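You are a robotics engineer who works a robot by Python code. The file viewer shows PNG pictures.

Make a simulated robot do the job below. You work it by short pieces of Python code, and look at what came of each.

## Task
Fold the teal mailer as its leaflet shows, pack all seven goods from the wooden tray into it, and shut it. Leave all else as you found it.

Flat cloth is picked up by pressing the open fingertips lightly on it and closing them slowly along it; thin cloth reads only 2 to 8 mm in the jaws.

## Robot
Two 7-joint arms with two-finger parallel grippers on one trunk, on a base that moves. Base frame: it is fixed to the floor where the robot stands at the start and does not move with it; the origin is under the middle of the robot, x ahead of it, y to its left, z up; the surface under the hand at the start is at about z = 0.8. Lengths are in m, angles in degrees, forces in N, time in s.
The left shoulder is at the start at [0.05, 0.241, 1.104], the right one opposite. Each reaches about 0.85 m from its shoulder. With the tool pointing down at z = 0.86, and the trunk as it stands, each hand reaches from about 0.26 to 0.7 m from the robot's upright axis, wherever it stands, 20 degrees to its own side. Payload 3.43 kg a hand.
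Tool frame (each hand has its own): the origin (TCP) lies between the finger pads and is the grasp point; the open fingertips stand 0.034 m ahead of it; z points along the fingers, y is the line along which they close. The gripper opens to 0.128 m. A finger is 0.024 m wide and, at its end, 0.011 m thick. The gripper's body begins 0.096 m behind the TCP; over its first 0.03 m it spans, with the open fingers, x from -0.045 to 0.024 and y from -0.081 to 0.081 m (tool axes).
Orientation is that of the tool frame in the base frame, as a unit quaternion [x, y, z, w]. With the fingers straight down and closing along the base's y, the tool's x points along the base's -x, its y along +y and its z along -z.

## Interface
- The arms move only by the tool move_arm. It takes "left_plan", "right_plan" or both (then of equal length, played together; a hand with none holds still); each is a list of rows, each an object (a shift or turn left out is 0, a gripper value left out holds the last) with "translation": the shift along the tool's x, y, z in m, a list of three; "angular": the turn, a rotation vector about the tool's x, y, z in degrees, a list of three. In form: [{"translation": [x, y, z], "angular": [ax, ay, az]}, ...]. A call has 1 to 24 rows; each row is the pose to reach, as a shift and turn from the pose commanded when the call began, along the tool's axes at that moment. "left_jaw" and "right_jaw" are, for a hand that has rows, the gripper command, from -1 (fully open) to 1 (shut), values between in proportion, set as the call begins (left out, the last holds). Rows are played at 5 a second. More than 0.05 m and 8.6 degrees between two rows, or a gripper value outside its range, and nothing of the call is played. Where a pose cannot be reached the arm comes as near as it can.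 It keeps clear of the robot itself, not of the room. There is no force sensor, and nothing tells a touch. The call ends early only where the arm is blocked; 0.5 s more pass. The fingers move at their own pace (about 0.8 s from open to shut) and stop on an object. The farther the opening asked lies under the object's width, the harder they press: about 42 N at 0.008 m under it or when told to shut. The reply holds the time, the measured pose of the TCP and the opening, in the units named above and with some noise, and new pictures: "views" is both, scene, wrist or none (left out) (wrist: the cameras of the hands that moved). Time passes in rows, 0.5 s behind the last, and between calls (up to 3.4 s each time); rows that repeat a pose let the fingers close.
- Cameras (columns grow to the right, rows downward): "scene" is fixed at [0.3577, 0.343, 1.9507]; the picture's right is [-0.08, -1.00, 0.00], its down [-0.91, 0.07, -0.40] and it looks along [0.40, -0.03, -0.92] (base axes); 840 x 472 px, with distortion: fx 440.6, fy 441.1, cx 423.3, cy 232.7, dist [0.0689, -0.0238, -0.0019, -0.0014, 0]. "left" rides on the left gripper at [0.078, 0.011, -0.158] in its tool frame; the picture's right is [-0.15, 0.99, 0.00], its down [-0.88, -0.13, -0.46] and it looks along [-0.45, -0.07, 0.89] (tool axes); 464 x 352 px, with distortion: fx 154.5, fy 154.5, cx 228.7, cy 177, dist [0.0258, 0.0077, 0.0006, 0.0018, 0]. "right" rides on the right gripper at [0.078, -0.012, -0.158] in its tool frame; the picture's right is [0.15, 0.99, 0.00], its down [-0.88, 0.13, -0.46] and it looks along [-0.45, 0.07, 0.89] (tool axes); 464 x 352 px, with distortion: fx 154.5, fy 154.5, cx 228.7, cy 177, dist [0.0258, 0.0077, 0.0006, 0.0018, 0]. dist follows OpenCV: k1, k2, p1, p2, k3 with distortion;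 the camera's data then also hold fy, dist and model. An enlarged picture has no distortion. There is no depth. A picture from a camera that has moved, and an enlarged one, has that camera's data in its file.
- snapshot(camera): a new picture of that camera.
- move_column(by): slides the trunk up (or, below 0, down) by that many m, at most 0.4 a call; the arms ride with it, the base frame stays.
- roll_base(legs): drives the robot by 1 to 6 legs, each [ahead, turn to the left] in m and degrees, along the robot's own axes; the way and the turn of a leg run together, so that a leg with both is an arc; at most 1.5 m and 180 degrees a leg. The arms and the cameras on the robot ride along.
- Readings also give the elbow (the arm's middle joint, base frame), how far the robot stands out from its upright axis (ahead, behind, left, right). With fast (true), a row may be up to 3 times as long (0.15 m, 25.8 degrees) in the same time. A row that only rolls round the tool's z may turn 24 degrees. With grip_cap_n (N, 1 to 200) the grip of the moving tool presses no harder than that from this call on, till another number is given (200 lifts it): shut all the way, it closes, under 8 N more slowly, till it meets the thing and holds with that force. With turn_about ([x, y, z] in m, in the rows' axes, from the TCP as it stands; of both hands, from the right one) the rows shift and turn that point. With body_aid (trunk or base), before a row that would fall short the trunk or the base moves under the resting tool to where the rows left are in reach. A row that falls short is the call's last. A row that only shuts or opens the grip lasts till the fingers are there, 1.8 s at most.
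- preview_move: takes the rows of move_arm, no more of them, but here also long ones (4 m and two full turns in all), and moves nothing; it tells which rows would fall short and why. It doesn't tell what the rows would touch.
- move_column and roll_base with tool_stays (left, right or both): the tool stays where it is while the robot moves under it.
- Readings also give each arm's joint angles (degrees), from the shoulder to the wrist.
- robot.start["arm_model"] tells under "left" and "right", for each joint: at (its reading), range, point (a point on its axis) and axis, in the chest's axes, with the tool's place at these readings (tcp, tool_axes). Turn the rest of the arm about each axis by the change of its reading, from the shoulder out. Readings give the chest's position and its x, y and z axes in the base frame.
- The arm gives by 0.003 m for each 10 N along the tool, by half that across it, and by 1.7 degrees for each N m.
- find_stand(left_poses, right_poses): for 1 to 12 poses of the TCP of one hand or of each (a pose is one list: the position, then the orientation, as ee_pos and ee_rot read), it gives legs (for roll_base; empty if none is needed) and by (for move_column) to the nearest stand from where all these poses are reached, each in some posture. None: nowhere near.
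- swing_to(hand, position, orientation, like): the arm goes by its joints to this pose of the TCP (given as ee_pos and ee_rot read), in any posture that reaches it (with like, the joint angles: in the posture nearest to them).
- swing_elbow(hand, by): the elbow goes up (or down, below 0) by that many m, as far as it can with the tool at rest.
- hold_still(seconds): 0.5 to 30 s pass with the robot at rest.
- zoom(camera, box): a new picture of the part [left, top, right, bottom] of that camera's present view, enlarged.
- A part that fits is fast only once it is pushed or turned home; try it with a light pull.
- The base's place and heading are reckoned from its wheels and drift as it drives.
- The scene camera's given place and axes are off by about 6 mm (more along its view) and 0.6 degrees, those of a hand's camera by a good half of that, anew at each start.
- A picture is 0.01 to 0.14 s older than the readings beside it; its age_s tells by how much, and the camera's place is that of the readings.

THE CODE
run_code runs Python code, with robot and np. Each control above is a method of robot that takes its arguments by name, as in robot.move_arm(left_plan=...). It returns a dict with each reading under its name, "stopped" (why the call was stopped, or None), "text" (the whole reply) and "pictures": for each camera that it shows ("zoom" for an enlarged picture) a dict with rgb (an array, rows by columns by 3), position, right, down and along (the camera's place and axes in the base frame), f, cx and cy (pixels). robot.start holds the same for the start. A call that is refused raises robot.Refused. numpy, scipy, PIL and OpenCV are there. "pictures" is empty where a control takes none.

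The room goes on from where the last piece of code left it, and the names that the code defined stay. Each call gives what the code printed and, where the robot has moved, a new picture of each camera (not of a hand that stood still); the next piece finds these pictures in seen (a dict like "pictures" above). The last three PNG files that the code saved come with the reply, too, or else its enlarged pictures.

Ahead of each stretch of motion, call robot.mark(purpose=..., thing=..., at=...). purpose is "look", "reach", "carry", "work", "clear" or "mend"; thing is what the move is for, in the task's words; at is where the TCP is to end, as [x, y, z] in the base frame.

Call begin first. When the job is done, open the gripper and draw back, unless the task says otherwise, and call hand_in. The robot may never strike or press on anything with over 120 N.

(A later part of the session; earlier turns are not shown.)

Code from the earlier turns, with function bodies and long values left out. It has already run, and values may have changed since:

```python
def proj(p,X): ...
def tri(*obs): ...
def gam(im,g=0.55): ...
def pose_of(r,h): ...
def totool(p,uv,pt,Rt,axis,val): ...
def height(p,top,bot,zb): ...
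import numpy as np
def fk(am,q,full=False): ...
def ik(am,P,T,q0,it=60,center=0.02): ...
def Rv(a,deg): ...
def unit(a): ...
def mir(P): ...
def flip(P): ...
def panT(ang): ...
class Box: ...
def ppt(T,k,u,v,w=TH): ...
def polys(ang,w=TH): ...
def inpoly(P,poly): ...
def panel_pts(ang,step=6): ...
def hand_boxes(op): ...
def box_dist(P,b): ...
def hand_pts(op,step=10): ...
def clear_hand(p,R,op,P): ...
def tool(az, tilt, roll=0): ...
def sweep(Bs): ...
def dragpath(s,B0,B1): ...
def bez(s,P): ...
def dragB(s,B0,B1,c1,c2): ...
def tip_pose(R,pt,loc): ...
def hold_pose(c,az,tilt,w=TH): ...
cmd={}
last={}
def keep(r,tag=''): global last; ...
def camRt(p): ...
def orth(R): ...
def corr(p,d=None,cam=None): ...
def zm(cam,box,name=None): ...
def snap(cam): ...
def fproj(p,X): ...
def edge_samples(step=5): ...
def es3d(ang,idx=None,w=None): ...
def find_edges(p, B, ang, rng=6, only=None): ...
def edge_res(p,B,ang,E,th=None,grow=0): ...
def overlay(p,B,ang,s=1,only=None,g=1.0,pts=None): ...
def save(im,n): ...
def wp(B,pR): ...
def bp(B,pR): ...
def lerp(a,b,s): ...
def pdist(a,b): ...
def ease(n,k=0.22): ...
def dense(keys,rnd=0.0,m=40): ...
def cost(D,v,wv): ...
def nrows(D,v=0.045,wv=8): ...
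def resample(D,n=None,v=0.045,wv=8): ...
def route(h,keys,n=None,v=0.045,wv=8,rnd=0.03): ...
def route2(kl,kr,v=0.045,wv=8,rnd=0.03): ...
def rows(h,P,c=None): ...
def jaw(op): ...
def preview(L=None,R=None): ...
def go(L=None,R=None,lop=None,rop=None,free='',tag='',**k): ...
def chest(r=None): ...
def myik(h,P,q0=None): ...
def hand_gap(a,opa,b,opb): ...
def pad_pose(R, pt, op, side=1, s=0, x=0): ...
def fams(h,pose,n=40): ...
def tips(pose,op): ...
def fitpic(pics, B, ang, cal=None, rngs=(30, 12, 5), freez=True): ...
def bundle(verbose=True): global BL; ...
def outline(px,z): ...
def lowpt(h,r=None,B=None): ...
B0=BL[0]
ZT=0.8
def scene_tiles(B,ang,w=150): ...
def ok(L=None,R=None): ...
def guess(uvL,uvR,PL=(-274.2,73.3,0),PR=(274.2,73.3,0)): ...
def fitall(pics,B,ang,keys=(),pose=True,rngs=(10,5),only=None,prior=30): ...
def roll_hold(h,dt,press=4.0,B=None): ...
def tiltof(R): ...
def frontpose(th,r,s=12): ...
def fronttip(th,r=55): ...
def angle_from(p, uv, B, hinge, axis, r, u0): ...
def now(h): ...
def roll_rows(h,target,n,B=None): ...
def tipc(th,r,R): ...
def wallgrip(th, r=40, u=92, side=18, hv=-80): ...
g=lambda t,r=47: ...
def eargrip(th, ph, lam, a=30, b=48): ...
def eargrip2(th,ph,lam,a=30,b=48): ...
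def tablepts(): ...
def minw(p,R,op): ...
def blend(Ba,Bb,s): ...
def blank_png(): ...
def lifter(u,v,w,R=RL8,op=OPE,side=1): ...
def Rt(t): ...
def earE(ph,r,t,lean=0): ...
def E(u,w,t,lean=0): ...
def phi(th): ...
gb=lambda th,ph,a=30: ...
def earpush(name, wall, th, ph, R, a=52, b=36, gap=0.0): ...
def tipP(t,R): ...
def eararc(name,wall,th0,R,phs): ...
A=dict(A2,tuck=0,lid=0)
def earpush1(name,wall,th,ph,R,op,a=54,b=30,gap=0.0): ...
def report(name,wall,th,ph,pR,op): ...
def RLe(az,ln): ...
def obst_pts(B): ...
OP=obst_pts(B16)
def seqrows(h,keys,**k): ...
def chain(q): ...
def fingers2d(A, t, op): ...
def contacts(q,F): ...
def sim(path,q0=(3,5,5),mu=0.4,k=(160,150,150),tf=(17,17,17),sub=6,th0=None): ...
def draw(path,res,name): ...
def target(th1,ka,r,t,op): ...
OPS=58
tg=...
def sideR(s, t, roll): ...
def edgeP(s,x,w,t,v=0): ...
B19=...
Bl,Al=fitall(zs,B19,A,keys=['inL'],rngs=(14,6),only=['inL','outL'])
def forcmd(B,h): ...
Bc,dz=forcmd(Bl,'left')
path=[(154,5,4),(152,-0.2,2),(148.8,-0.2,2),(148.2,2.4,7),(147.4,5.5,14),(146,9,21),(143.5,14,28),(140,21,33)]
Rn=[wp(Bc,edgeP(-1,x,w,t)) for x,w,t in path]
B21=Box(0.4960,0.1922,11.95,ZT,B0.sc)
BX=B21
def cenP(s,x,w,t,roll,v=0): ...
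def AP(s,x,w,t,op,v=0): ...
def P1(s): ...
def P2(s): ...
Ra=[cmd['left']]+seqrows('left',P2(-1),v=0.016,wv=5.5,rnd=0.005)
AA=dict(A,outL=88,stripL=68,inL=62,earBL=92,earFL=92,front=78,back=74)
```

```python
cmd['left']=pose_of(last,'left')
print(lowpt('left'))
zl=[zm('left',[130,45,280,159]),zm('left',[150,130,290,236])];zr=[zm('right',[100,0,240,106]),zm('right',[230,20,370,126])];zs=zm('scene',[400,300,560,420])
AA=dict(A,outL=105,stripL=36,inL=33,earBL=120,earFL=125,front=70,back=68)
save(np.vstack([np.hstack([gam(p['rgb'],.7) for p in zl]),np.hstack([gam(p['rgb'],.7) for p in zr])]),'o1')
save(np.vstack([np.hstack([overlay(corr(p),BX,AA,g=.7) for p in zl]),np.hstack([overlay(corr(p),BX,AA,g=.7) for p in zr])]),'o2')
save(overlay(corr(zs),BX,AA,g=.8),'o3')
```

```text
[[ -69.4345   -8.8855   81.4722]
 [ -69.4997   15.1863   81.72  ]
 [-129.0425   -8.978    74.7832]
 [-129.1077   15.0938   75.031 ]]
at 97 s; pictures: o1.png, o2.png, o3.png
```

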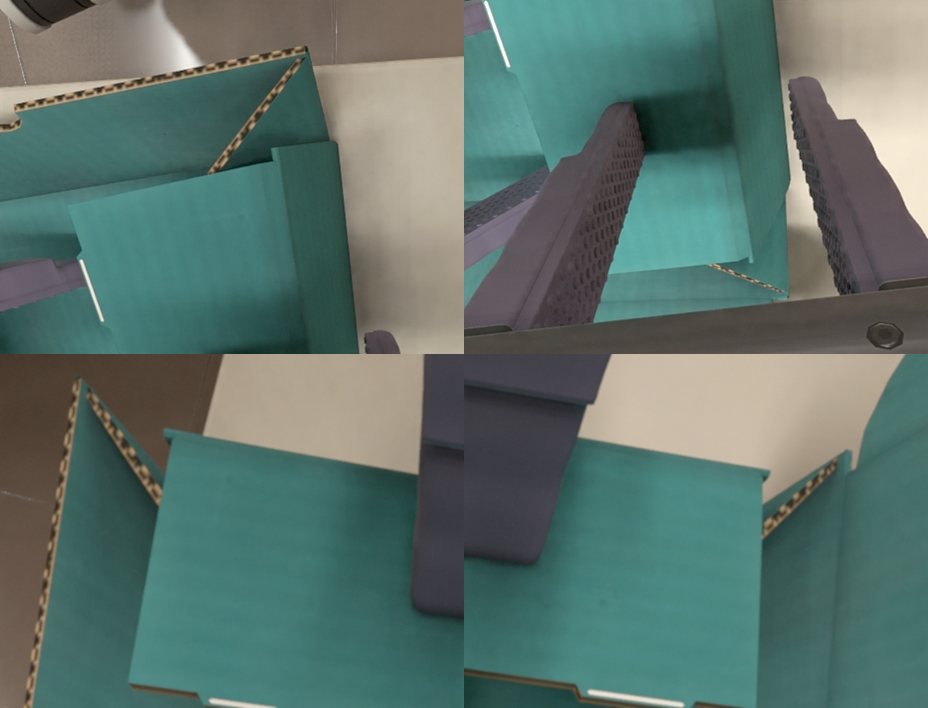

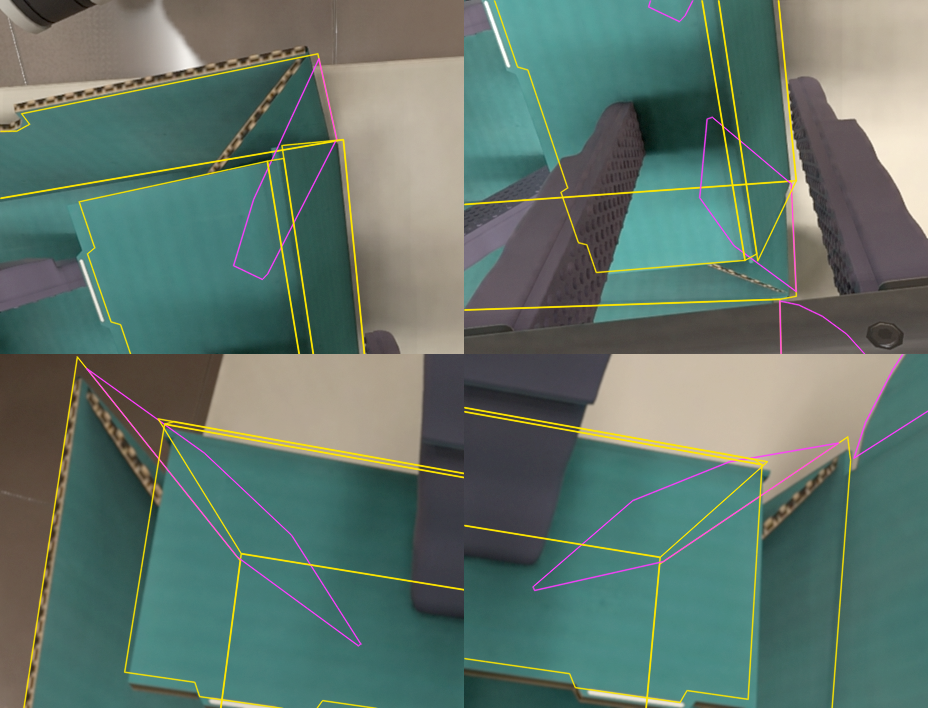

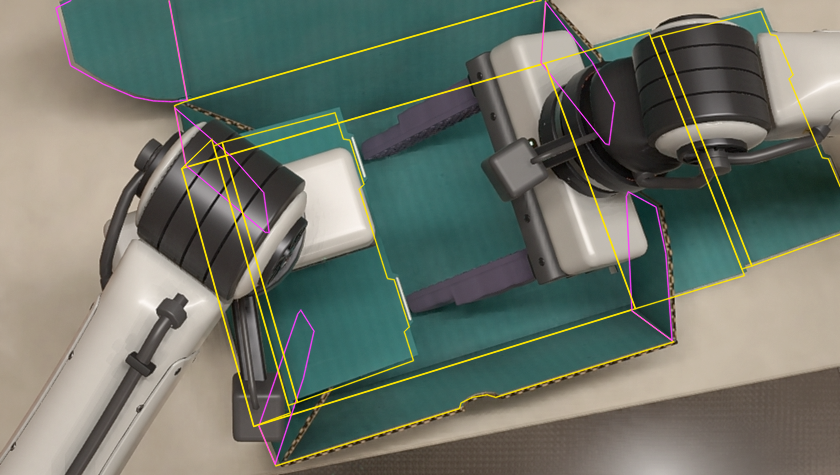

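```python
B22,_=fitall(scene_tiles(B21,{}),B21,A,rngs=(20,8,5),only=['inR','outR','dustL','dustR','tuck'],keys=['back']);print(B21.b(B22.w([0,0,0])))
BX=B22;print(lowpt('left'))
cur=bp(BX,cmd['left'])
Ra=seqrows('left',[(cur[0]+[-6,0,6],cur[1]),(cur[0]+[-21,0,9],cur[1])],n=4)
robot.mark(purpose='mend',thing='left side wall of the teal mailer',at=Ra[-1][0].tolist())
go(Ra,tag='easeL');print(lowpt('left'))
AA=dict(A,outL=86,stripL=42,inL=40,earBL=105,earFL=105,front=68,back=67)
zl=[zm('left',[110,45,280,174]),zm('left',[130,130,280,244])];zr=[zm('right',[100,0,240,106]),zm('right',[230,0,370,106])]
save(np.vstack([np.hstack([overlay(corr(p),BX,AA,g=.7) for p in zl]),np.hstack([overlay(corr(p),BX,AA,g=.7) for p in zr])]),'o2')
save(overlay(corr(zm('scene',[400,300,590,420])),BX,AA,g=.8),'o3')
```

```text
Box(0.4984,0.1903,11.82,0.8000,0.9970) {'front': 74.0, 'back': 67.2, 'lid': 0.0, 'earBR': 78.2, 'earBL': 77.0, 'earFR': 77.0, 'earFL': 77.0, 'tuck': 0.0, 'dustR': -0.7, 'dustL': -1.4} res 0.45 {'tuck': 18, 'dustL': 10, 'dustR': 11, 'outR': 24, 'inR': 23}
[2.3186 1.9778 0.    ]
[[ -71.7288  -11.0227   81.4722]
 [ -71.8474   13.0489   81.72  ]
 [-131.3365  -11.2475   74.7832]
 [-131.4551   12.824    75.031 ]]
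L * box [-124.7    0.2  121.1] err [ 1.7 -0.4 -0.1] [ 0.36  0.08 -0.09] op 57.2 q [  80   34  -66   94   86 -103   50]
R   box [11.7  5.9 38.5] err [-0.1  4.1  4.9] [ 0.03  0.22 -0.08] op 83.8 q [ 82  30 -91  98 -90  57 -15]
["left joints allow a turn about the tool's z of: [220.0, -120.0]"]
[[ -92.427   -11.2447   90.1371]
 [ -92.5059   12.8249   90.536 ]
 [-149.4521  -11.3268   83.8168]
 [-149.5309   12.7429   84.2158]]
at 99 s; pictures: scene, left, o2.png, o3.png
```

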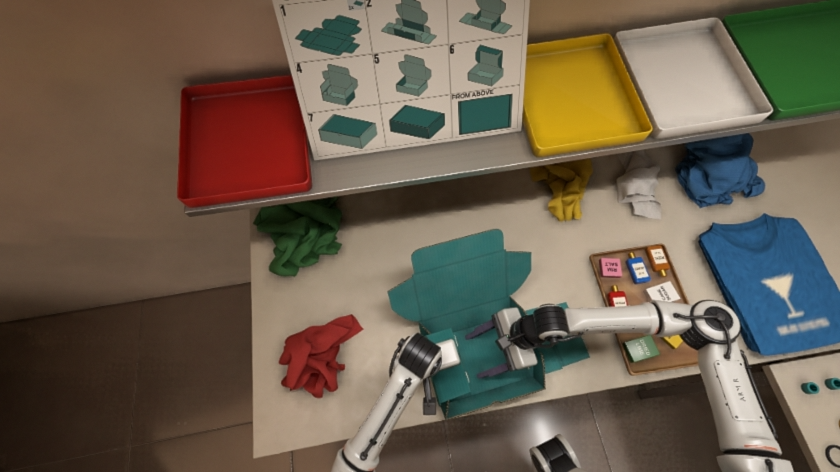

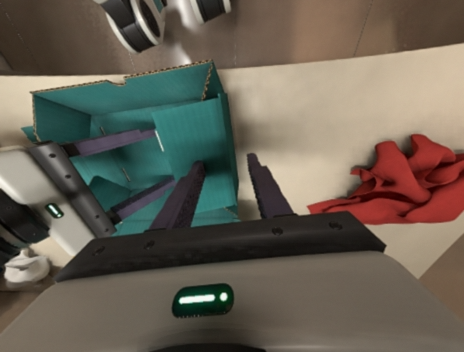

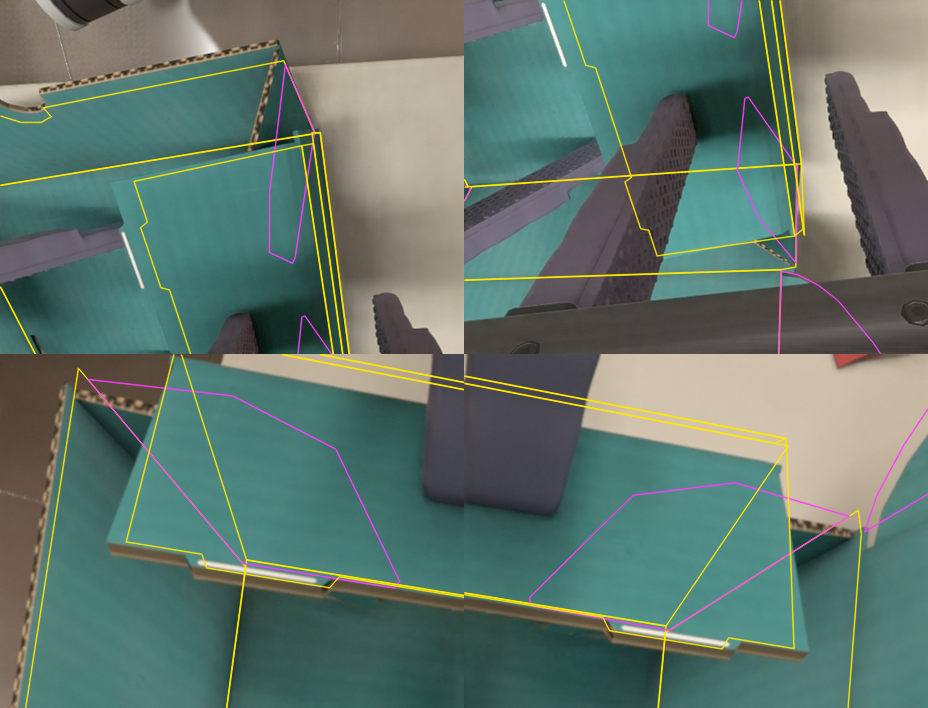

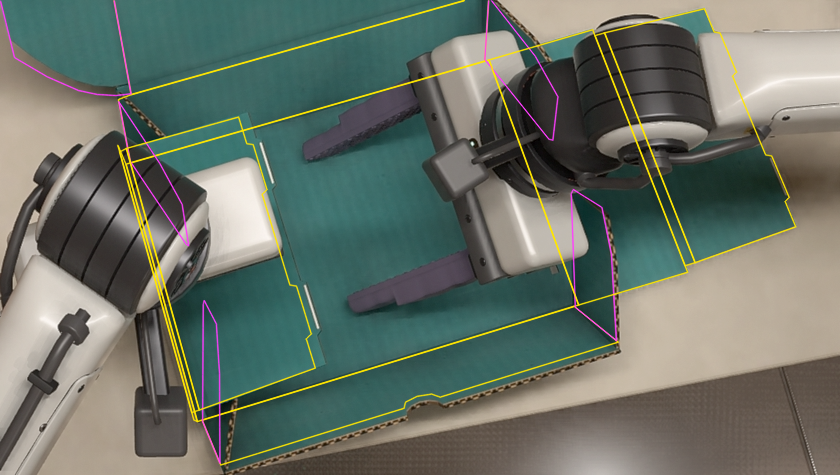

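```python
cmd['right']=pose_of(last,'right')
pics=scene_tiles(B22,dict(A,back=61),120)
B23,A3=fitall(pics,B22,dict(A,back=61,front=64),rngs=(14,8,5),only=['inR','outR','dustL','dustR','tuck'],keys=['back']);BX=B23
zz=corr(zm('scene',[490,330,570,405]));z2=corr(zm('scene',[490,290,570,345]))
pl=corr(snap('left'));print([angle_from(pl,uv,BX,(0,-80,1.5),(-1,0,0),72.3,(0,-1,0)) for uv in [(60,87),(150,72),(200,62)]])
AA=dict(A3,front=64)
save(overlay(zz,BX,AA,g=.7),'o1');save(overlay(z2,BX,AA,g=.7),'o2');save(overlay(corr(zm('left',[20,70,160,215])),BX,AA,g=.7,s=2),'o3')
```

```text
Box(0.4993,0.1908,11.57,0.8000,0.9970) {'front': 64.0, 'back': 59.5, 'lid': 0.0, 'earBR': 78.2, 'earBL': 77.0, 'earFR': 77.0, 'earFL': 77.0, 'tuck': 0.0, 'dustR': -0.7, 'dustL': -1.4} res 0.75 {'tuck': 41, 'dustL': 10, 'dustR': 27, 'outR': 28, 'inR': 28}
[[61.0], [60.5], [60.0]]
at 99 s; pictures: o1.png, o2.png, o3.png
```

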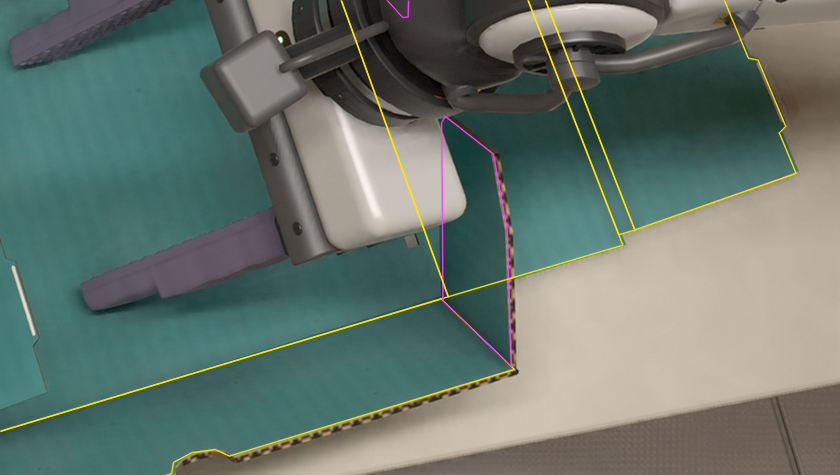

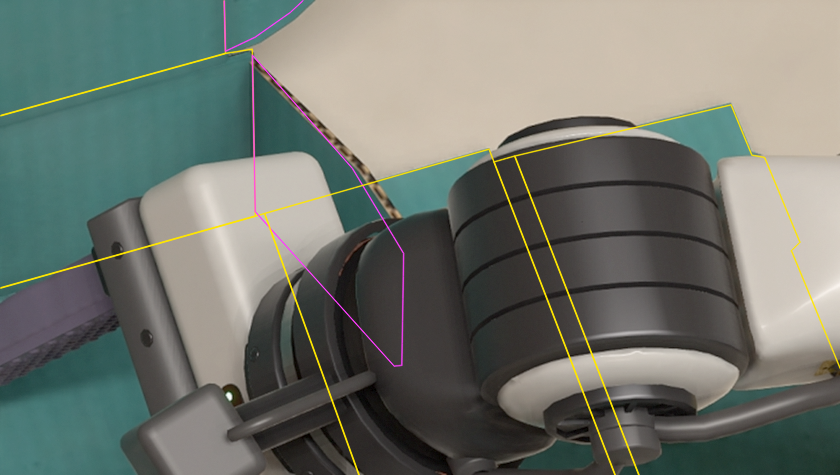

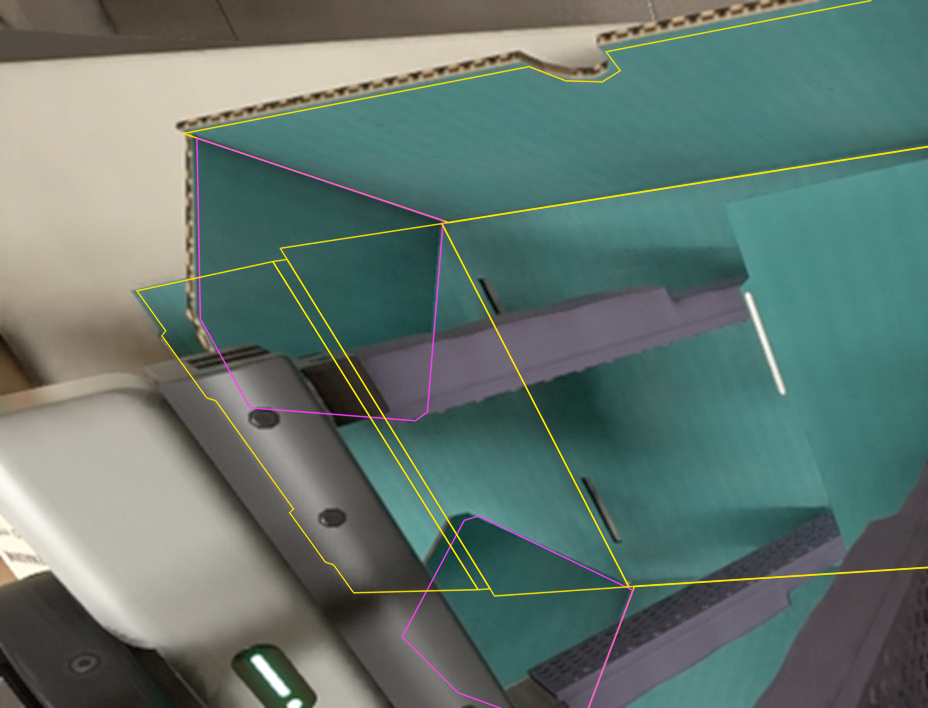

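```python
A.update(front=62,back=60,earFR=76,earBR=77)
RV=tool(90,0,180)
cur=bp(BX,cmd['right']);tc=cur[0]+cur[1][:,2]*34
k=[tipP(tc+[3,-2,30],cur[1]),tipP((60,0,98),tool(90,22,180)),tipP((118,0,102),tool(90,4,180)),tipP((134,0,90),RV),tipP((134,0,79.5),RV)]
Ra=seqrows('right',k,v=0.035,wv=6,rnd=0.015)
AA=dict(A,outL=90,stripL=42,inL=38,earBL=112,earFL=112);pp=panel_pts(AA);up=np.vstack([v for k_,v in pp.items() if k_ not in('floor','outR','inR','stripR')])
print(len(Ra),[clear_hand(*bp(BX,l),116,up)[0] for l in Ra],[hand_gap(cmd['left'],58,l,116)[0] for l in Ra])
T=panT(A);print([np.round(ppt(T,'earBR',u,v,1.5),1) for u,v in[(170.3,146.5),(194.6,134)]],[np.round(ppt(T,'earFR',u,-v,1.5),1) for u,v in[(170.3,146.5),(194.6,134)]])
if ok(None,Ra):
    robot.mark(purpose='mend',thing='right ears of the teal mailer',at=Ra[-1][0].tolist())
    go(R=Ra,rop=116,tag='on ears');print(lowpt('right'))
    B24,A3=fitall(scene_tiles(BX,A,130),BX,A,rngs=(20,8,5),only=['inR','outR','dustL','dustR','tuck'],keys=['back'])
    save(overlay(corr(zm('left',[0,60,170,235])),B24,dict(AA,back=A3['back']),g=.7,s=2),'o3')
```

```text
9 [13.8, 27.3, 40.7, 51.3, 45.6, 29.0, 17.8, 7.9, -3.9] [68.9, 77.9, 93.6, 110.0, 109.2, 107.3, 104.6, 105.6, 105.6]
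[array([132.1,  71.6,  83.1]), array([137.6,  44.9,  84.1])] [array([132.9, -69. ,  82.7]), array([138.8, -42.3,  82.7])]
L   box [-124.8   -1.3  120.9] err [ 1.3 -0.4 -0.3] [0.35 0.08 0.02] op 57.2 q [  80   34  -67   94   86 -103   50]
R * box [133.8  -1.1 118.1] err [-0.2 -1.1  4.5] [ 0.09  0.07 -0.12] op 115.7 q [100  30 -94  99 -81  90 -14]
["right joints allow a turn about the tool's z of: [190.0, -160.0]"]
[[121.5598 -59.074   83.8805]
 [145.6328 -59.1254  83.85  ]
 [121.808   56.9782  84.0602]
 [145.8811  56.9267  84.0297]]
Box(0.4991,0.1906,11.67,0.8000,0.9970) {'front': 62.0, 'back': 60.1, 'lid': 0.0, 'earBR': 77.0, 'earBL': 77.0, 'earFR': 76.0, 'earFL': 77.0, 'tuck': 0.0, 'dustR': -0.7, 'dustL': -1.4} res 0.80 {'tuck': 29, 'dustL': 11, 'dustR': 15, 'inR': 22, 'outR': 8}
at 101 s; pictures: scene, right, o3.png
```

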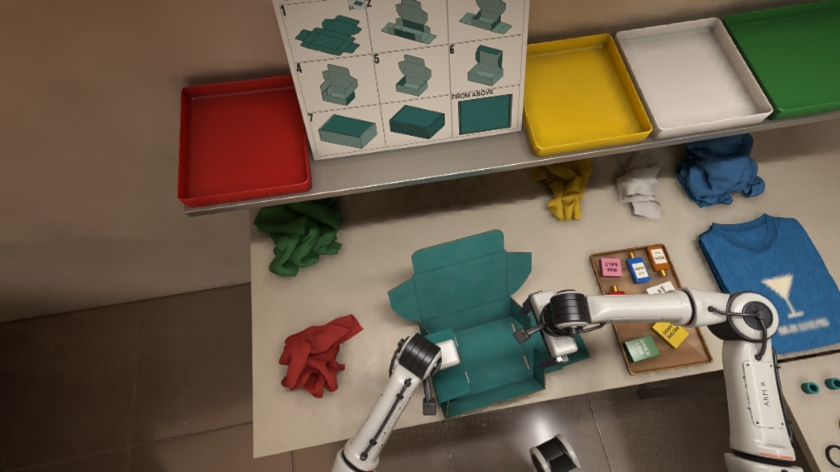

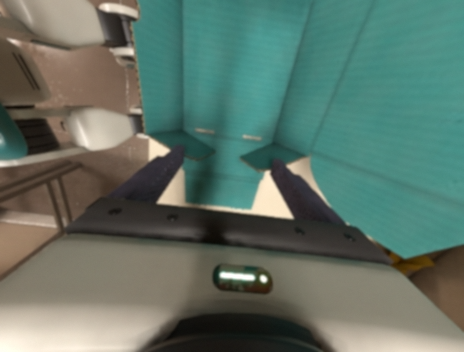

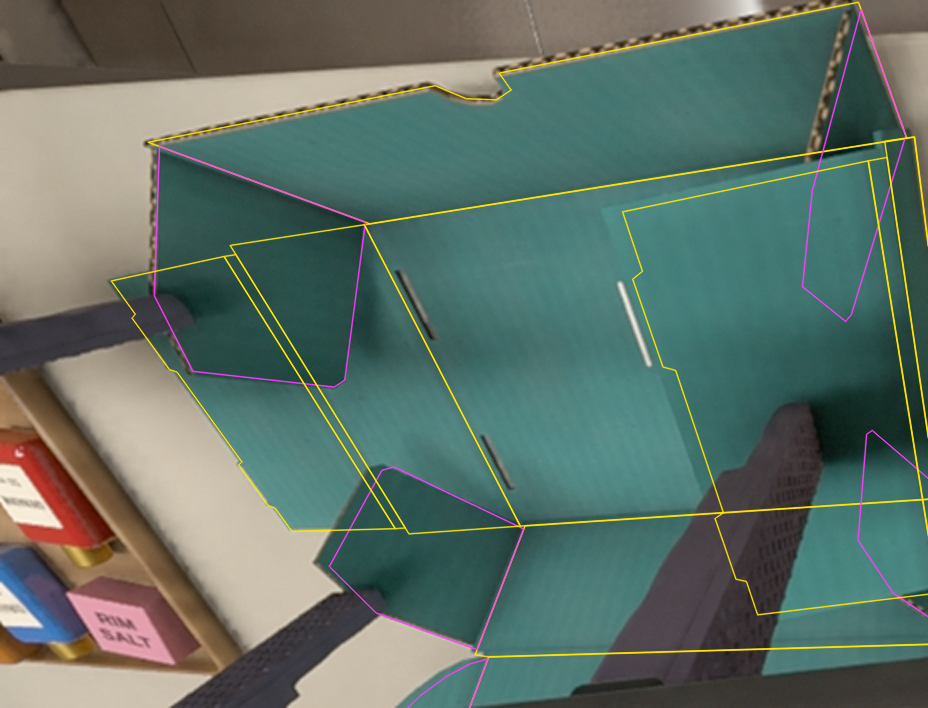

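```python
BX=B24
cur=bp(BX,cmd['left'])
robot.mark(purpose='work',thing='front and back walls of the teal mailer',at=wp(BX,tipP((134,0.5,64),RV))[0].tolist())
go(seqrows('left',[(cur[0]+[-9,0,0],cur[1])],n=2),seqrows('right',[tipP((134,0.5,76),RV)],n=2),rop=94,tag='right1')
go(R=seqrows('right',[tipP((134,0.5,71),RV)],n=2),rop=73,tag='right2');print(lowpt('right')[:,2].mean())
AA=dict(A,outL=84,stripL=44,inL=40,earBL=90,earFL=90,front=78,back=78)
save(overlay(corr(zm('left',[0,50,250,240])),BX,AA,g=.7,s=2),'o3')
```

```text
L * box [-133.1   -0.   123. ] err [2.1 0.5 1.8] [ 0.25  0.09 -0.1 ] op 57.3 q [  80   35  -66   93   86 -103   49]
R * box [134.5   1.  114.3] err [0.5 0.5 4.3] [ 0.32 -0.03 -0.23] op 93.3 q [100  31 -94  99 -82  90 -13]
["left joints allow a turn about the tool's z of: [220.0, -120.0]", "right joints allow a turn about the tool's z of: [190.0, -160.0]"]
L   box [-134.2   -1.8  120. ] err [ 1.1 -1.2 -1.2] [0.27 0.43 0.02] op 57.0 q [  80   35  -67   93   86 -103   49]
R * box [134.2  -0.8 110.3] err [ 0.2 -1.3  5.3] [ 0.41  0.04 -0.06] op 72.6 q [100  31 -94 100 -82  89 -13]
["right joints allow a turn about the tool's z of: [200.0, -160.0]"]
76.23245805413438
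at 103 s; pictures: scene, right, left, o3.png
```

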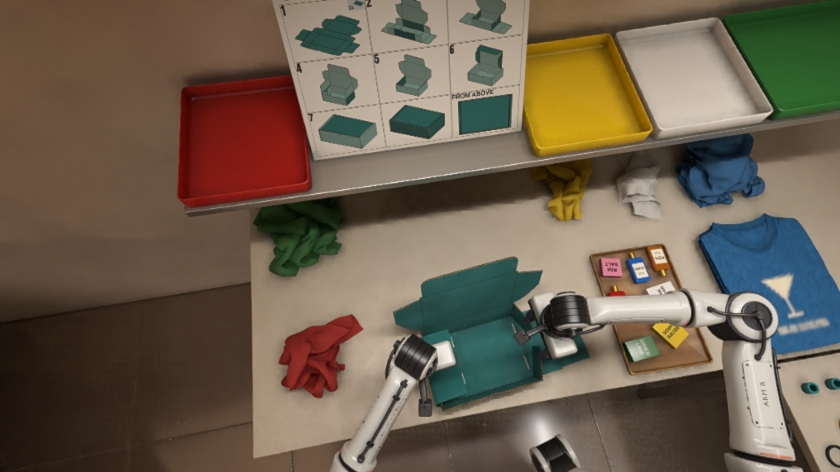

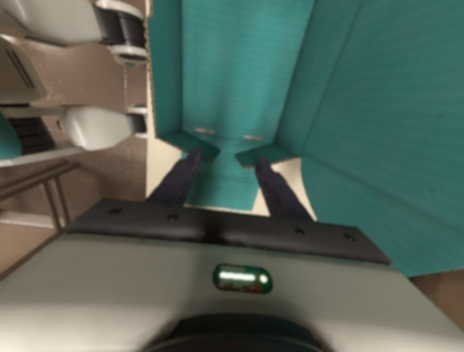

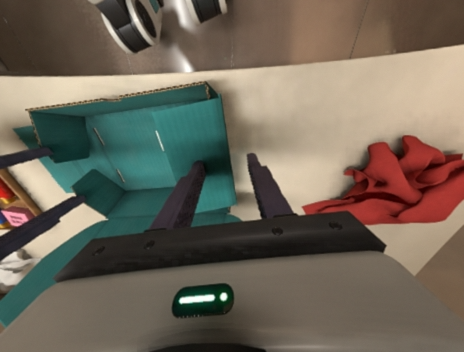

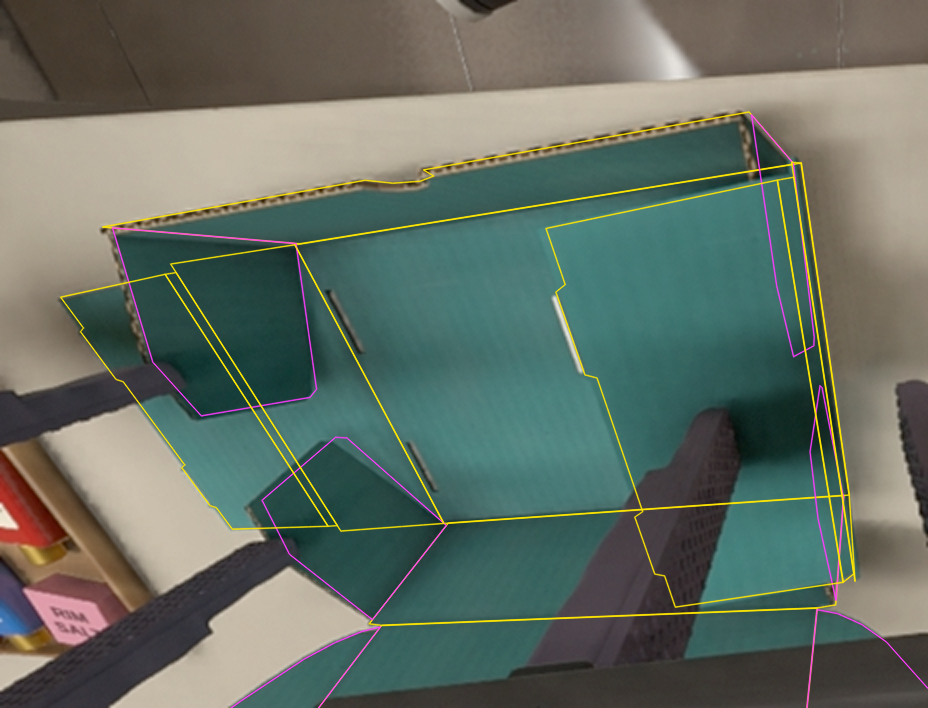

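```python
go(R=seqrows('right',[tipP((134,0.5,64.5),RV)],n=2),rop=50,tag='right3');print(lowpt('right')[:,2].mean())
AA=dict(A,outL=84,stripL=44,inL=40,earBL=85,earFL=85,front=88,back=88)
save(overlay(corr(zm('left',[0,50,250,240])),BX,AA,g=.7,s=2),'o3')
save(overlay(corr(zm('scene',[400,280,600,420])),BX,AA,g=.8),'o2')
```

```text
L   box [-134.2   -1.9  119.9] err [ 1.  -1.3 -1.3] [0.39 0.42 0.02] op 57.0 q [  80   35  -67   93   86 -103   49]
R * box [134.1  -0.6 106. ] err [ 0.1 -1.1  7.5] [ 0.39 -0.12 -0.06] op 48.7 q [ 99  31 -95 100 -83  89 -13]
["right joints allow a turn about the tool's z of: [200.0, -160.0]"]
71.91935598720103
at 103 s; pictures: scene, right, o3.png, o2.png
```

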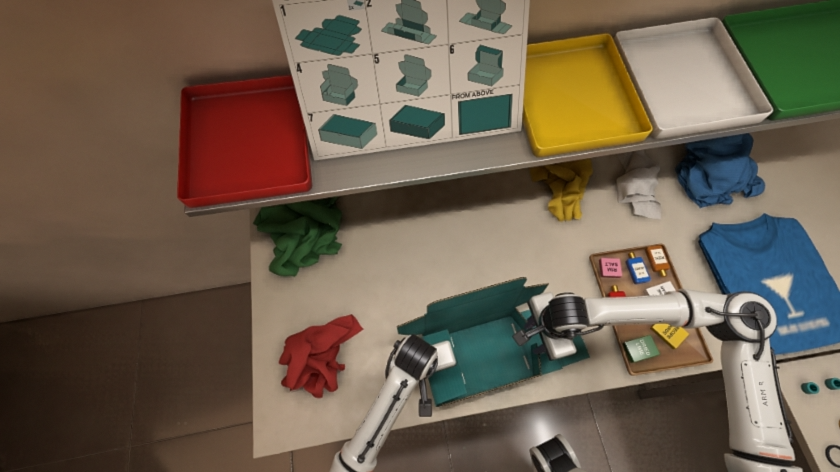

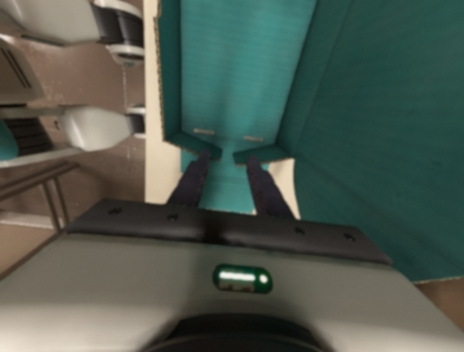

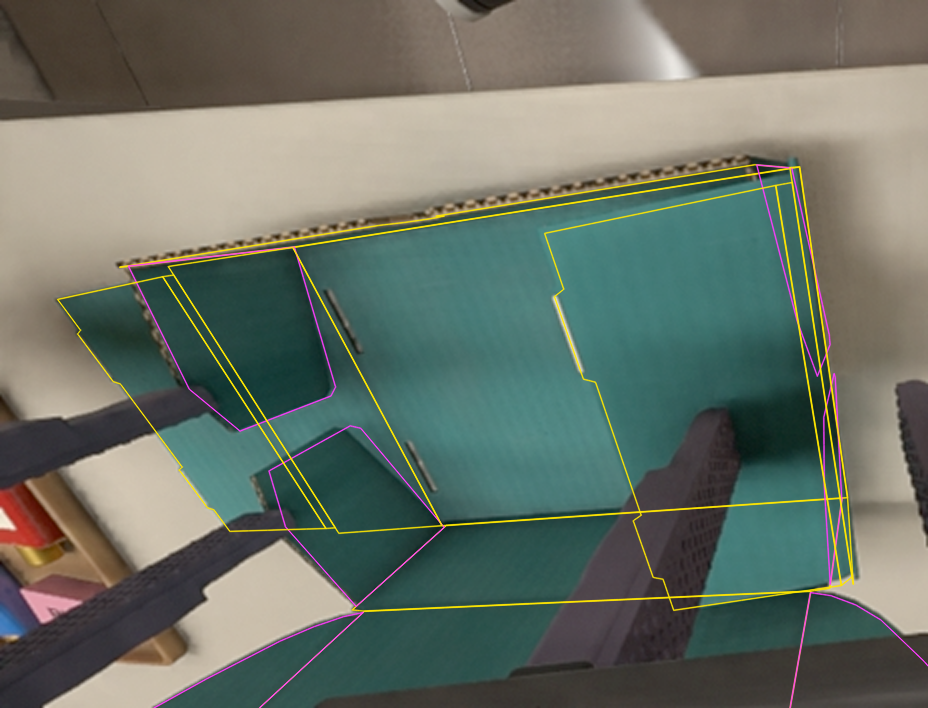

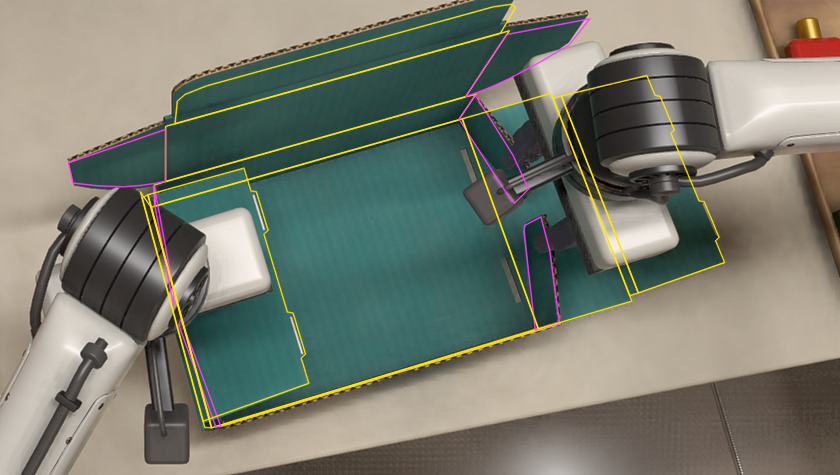

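```python
print(lowpt('left'))
Ra=seqrows('left',[AP(-1,*a,57,v=-0.5) for a in [(17,76,5),(8,67,3),(5,56,1),(5,44,0)]],v=0.012,rnd=0.005);print(len(Ra))
robot.mark(purpose='work',thing='left inner wall of the teal mailer',at=Ra[-1][0].tolist())
go(Ra,tag='rollL2');print(lowpt('left'))
AA=dict(A,outL=89,stripL=66,inL=60,earBL=90,earFL=90,front=87,back=87)
save(overlay(corr(zm('left',[100,70,300,235])),BX,AA,g=.7,s=2),'o3')
```

```text
[[-102.1454  -13.121    88.7254]
 [-102.3352   10.9478   89.137 ]
 [-159.0066  -13.4675   82.7657]
 [-159.1964   10.6013   83.1772]]
7
L * box [-100.     0.7   75.1] err [ 0.5  1.2 -2.9] [-0.03  0.81  0.26] op 56.8 q [  78   28  -72   92   79 -103   54]
R   box [134.1  -0.6 106. ] err [ 0.1 -1.1  7.5] [ 0.54 -0.3  -0.06] op 48.7 q [ 99  31 -95 100 -83  89 -13]
["left joints allow a turn about the tool's z of: [220.0, -120.0]"]
[[ -71.9394  -11.2363   40.6321]
 [ -72.0498   12.8365   40.6192]
 [-128.9062  -11.4973   41.4368]
 [-129.0166   12.5756   41.424 ]]
at 105 s; pictures: scene, left, o3.png
```

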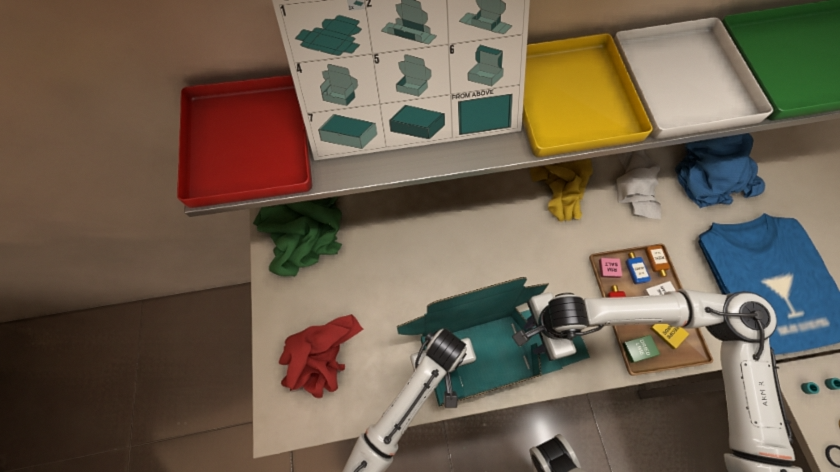

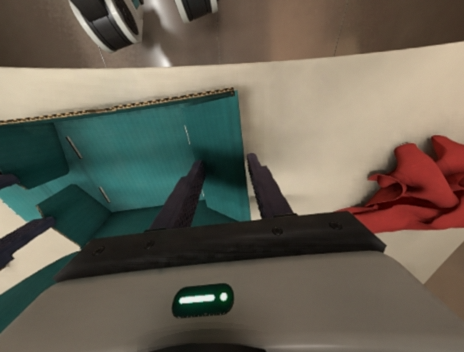

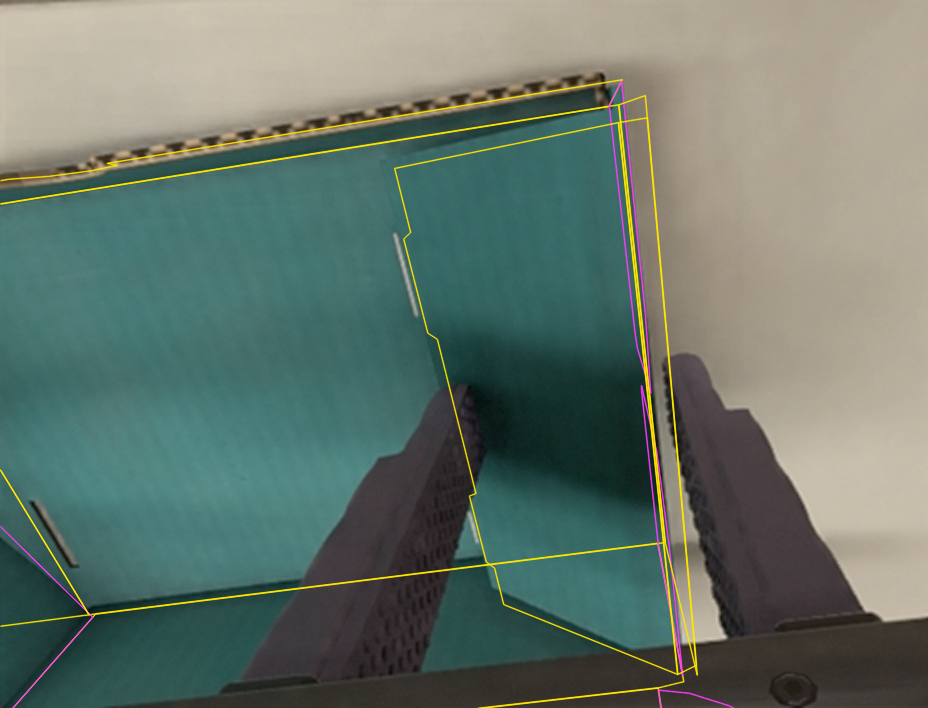

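```python
go(seqrows('left',[AP(-1,3,38,0,30,v=-0.5)],n=2),lop=30,tag='sqL1');print(lowpt('left'))
Ra=seqrows('left',[AP(-1,1.5,33,0,10,v=-0.5)],n=2)
go(Ra+[Ra[-1]],lop=0,tag='sqL2');print(lowpt('left'))
AA=dict(A,outL=90,stripL=90,inL=90,earBL=90,earFL=90,front=87,back=87)
z=[zm('left',[170,70,290,161]),zm('left',[170,140,290,231])]
save(np.hstack([gam(p['rgb'],.6) for p in z]),'o1');save(np.hstack([overlay(corr(p),BX,AA,g=.6) for p in z]),'o2')
save(gam(zm('scene',[405,325,495,410])['rgb'],.6),'o3')
```

```text
L * box [-111.9   -0.7   68.5] err [ 0.1 -0.2 -3.5] [0.05 0.46 0.03] op 30.0 q [  77   29  -72   92   79 -102   52]
R   box [134.   -0.6 106. ] err [-0.  -1.1  7.5] [ 0.63 -0.23 -0.06] op 48.9 q [ 99  31 -95 100 -83  89 -13]
["left joints allow a turn about the tool's z of: [220.0, -120.0]"]
[[ -97.0864  -12.7495   34.2761]
 [ -97.1009   11.3236   34.2957]
 [-127.1768  -12.7679   34.5155]
 [-127.1914   11.3052   34.5351]]
L * box [-118.7    0.2   69. ] err [1.7 0.7 2. ] [-0.12 -1.14  0.15] op 16.7 q [  76   31  -71   93   80 -101   51]
R   box [133.9  -0.7 105.8] err [-0.1 -1.2  7.3] [ 0.56 -0.14 -0.06] op 48.8 q [ 99  31 -95 100 -83  89 -13]
["left joints allow a turn about the tool's z of: [220.0, -120.0]"]
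[[-109.6638  -11.9239   35.1042]
 [-109.7258   12.1491   35.0546]
 [-126.4113  -11.9677   34.7711]
 [-126.4733   12.1053   34.7215]]
at 107 s; pictures: scene, left, o1.png, o2.png, o3.png
```

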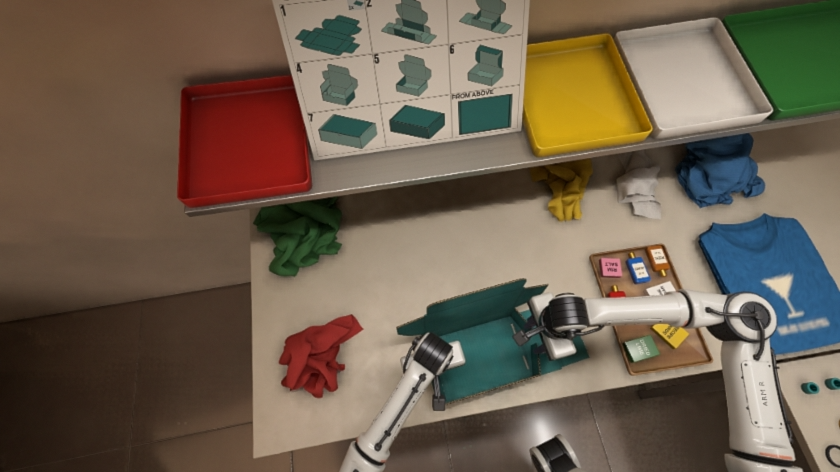

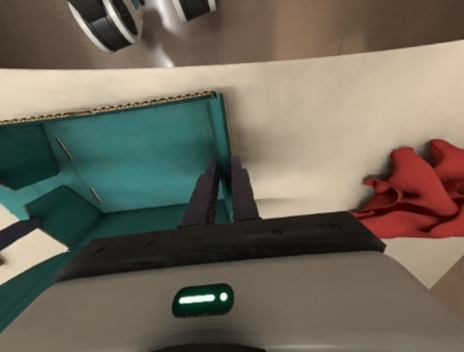

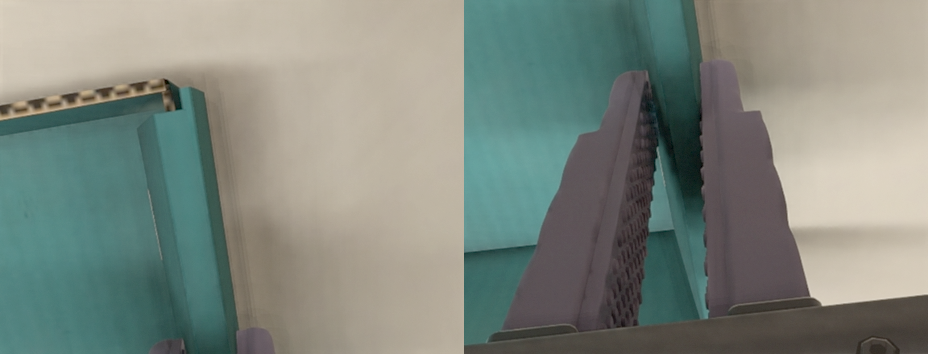

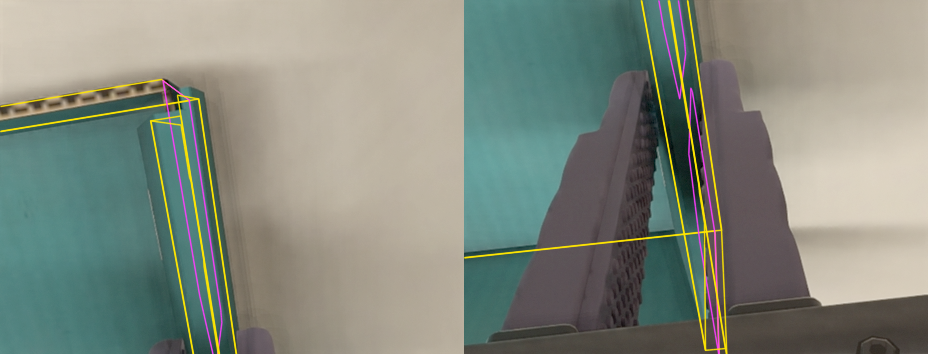

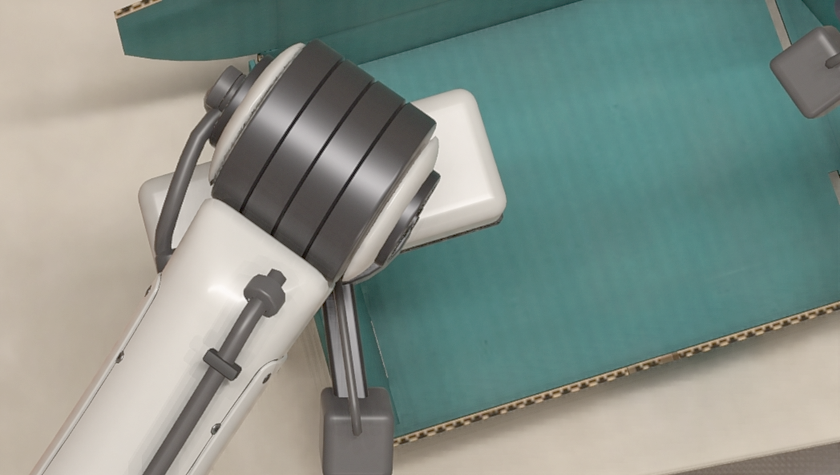

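```python
robot.mark(purpose='work',thing='left inner wall of the teal mailer',at=wp(BX,AP(-1,1.5,9,0,10))[0].tolist())
Ra=[wp(BX,AP(-1,2.5,w,0,23,v=-0.5)) for w in (34,33,24,14,9)]
go(Ra,lop=23,tag='lowL');print(lowpt('left'))
Ra=seqrows('left',[AP(-1,1.5,9,0,12,v=-0.5)],n=2)
go(Ra+[Ra[-1]],lop=0,tag='sqL3');print(lowpt('left'))
z=[zm('left',[170,70,290,161]),zm('left',[170,140,290,231])]
save(np.hstack([gam(p['rgb'],.6) for p in z]),'o1')
```

```text
L * box [-114.6    1.2   44.1] err [0.4 1.7 1.1] [0.48 0.18 0.15] op 24.4 q [ 75  30 -74  93  77 -99  52]
R   box [134.1  -0.6 105.7] err [ 0.1 -1.1  7.2] [ 0.47 -0.21 -0.06] op 48.9 q [ 99  31 -95 100 -83  88 -13]
["left joints allow a turn about the tool's z of: [220.0, -120.0]"]
[[-102.489   -10.5629    9.8925]
 [-102.5512   13.5093   10.0939]
 [-126.9632  -10.6267    9.9697]
 [-127.0253   13.4455   10.1711]]
L * box [-121.9    0.3   43. ] err [-2.4  0.8  0. ] [0.5  0.41 0.39] op 8.5 q [ 75  31 -74  93  77 -99  51]
R   box [134.9  -0.7 104.3] err [ 0.9 -1.2  5.8] [ 0.47 -0.21 -0.06] op 48.5 q [ 99  31 -95 100 -83  89 -13]
["left joints allow a turn about the tool's z of: [220.0, -120.0]"]
[[-117.7943  -11.4113    8.793 ]
 [-117.9568   12.6604    9.0049]
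 [-126.3198  -11.4694    8.8537]
 [-126.4823   12.6023    9.0656]]
at 110 s; pictures: scene, left, o1.png
```

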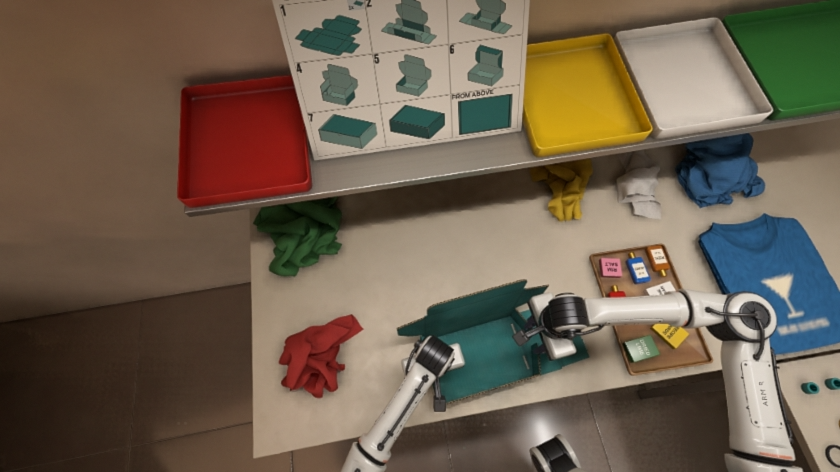

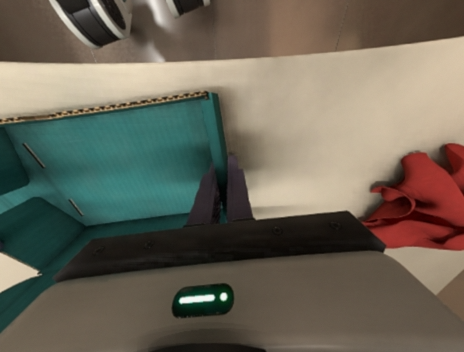

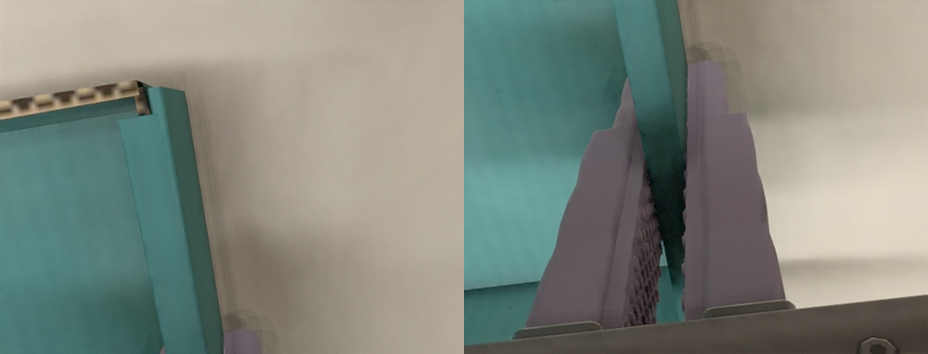

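```python
def sq(s,w,x=1.5,op=10,t=0,v=-0.5): return AP(s,x,w,t,op,v)
Ra=[wp(BX,sq(-1,w)) for w in (9,9,7,5,4.5)]
go(Ra,lop=0,grip_cap_n=9,tag='downL');print(lowpt('left'));print(last['text'][-300:])
z=[zm('left',[170,70,290,161]),zm('left',[170,140,290,231])]
save(np.hstack([gam(p['rgb'],.6) for p in z]),'o1')
```

```text
L * box [-122.8    0.9   41. ] err [-2.3  1.4  2.5] [0.51 0.52 0.39] op 9.2 q [ 75  31 -74  93  77 -98  51]
R   box [134.9  -0.7 104.3] err [ 0.9 -1.2  5.8] [ 0.47 -0.21 -0.06] op 48.5 q [ 99  31 -95 100 -83  89 -13]
["left joints allow a turn about the tool's z of: [220.0, -120.0]"]
[[-118.4125  -10.8063    6.7733]
 [-118.5748   13.2653    6.9902]
 [-127.6399  -10.8692    6.8574]
 [-127.8022   13.2024    7.0743]]
about the tool's z of: [220.0, -120.0]
trunk travel left (down, up): [-0.276, 0.125]
robot x, y, heading: [0.0618, 0.0061, 19.8]
stands out: [0.534, 0.28, 0.453, 0.442]
chest position: [0.0623, 0.0107, 1.1029]
chest axes: [[0.9408, 0.3391, 0.0023], [-0.3391, 0.9408, 0.0001], [-0.0021, -0.0009, 1.0]]
at 111 s; pictures: scene, o1.png
```

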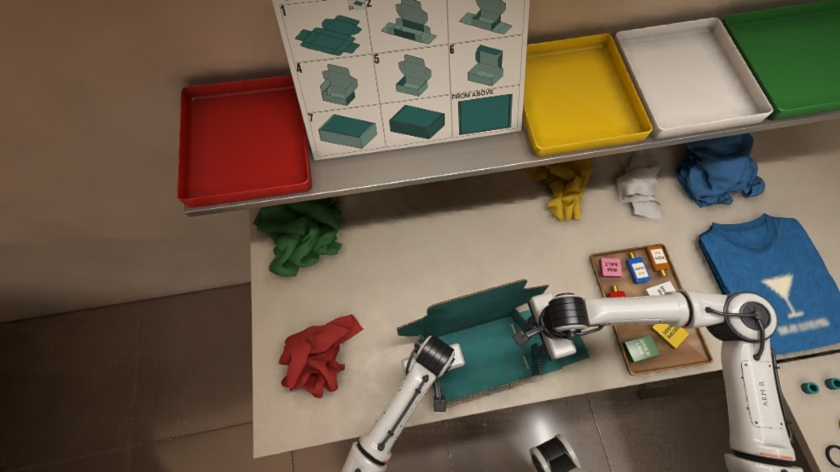

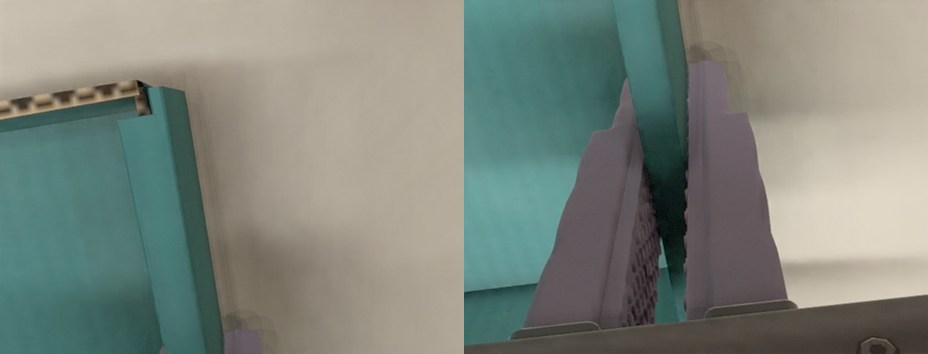

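```python
A.update(outL=90,stripL=90,inL=90,earBL=90,earFL=90,front=85,back=85)
Ra=seqrows('right',[tipP((131,0.5,69),RV),tipP((119,0.5,69.5),RV),tipP((119,0.5,82),RV),tipP((135,0.5,95),RV)],v=0.014,rnd=0.003)
robot.mark(purpose='work',thing='right ears of the teal mailer',at=Ra[-1][0].tolist())
go(R=Ra,tag='ears in')
pics=scene_tiles(BX,A,130)
B25,A3=fitall(pics,BX,A,rngs=(14,8,5),only=['inR','outR','outL','dustL','dustR','tuck'],keys=['back']);BX=B25
save(overlay(corr(zm('scene',[400,270,600,420])),BX,A3,g=.8),'o2')
save(overlay(corr(zm('right',[130,60,330,212])),BX,A3,g=.7,s=2),'o1')
```

```text
L   box [-122.8    1.    41. ] err [-2.3  1.5  2.5] [0.51 0.52 0.39] op 9.2 q [ 75  31 -74  93  77 -98  51]
R * box [133.3  -0.8 127.8] err [-1.7 -1.3 -1.2] [ 0.16 -0.02 -0.06] op 49.7 q [101  30 -93  99 -80  91 -14]
["right joints allow a turn about the tool's z of: [190.0, -160.0]"]
Box(0.4984,0.1912,11.88,0.8000,0.9970) {'front': 85.0, 'back': 87.6, 'lid': 0.0, 'earBR': 77.0, 'earBL': 90.0, 'earFR': 76.0, 'earFL': 90.0, 'tuck': 0.0, 'dustR': -0.7, 'dustL': -1.4, 'outL': 90.0, 'stripL': 90.0, 'inL': 90.0} res 0.82 {'tuck': 24, 'dustL': 14, 'outL': 13, 'dustR': 6, 'outR': 36, 'inR': 33}
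at 113 s; pictures: scene, right, o2.png, o1.png
```

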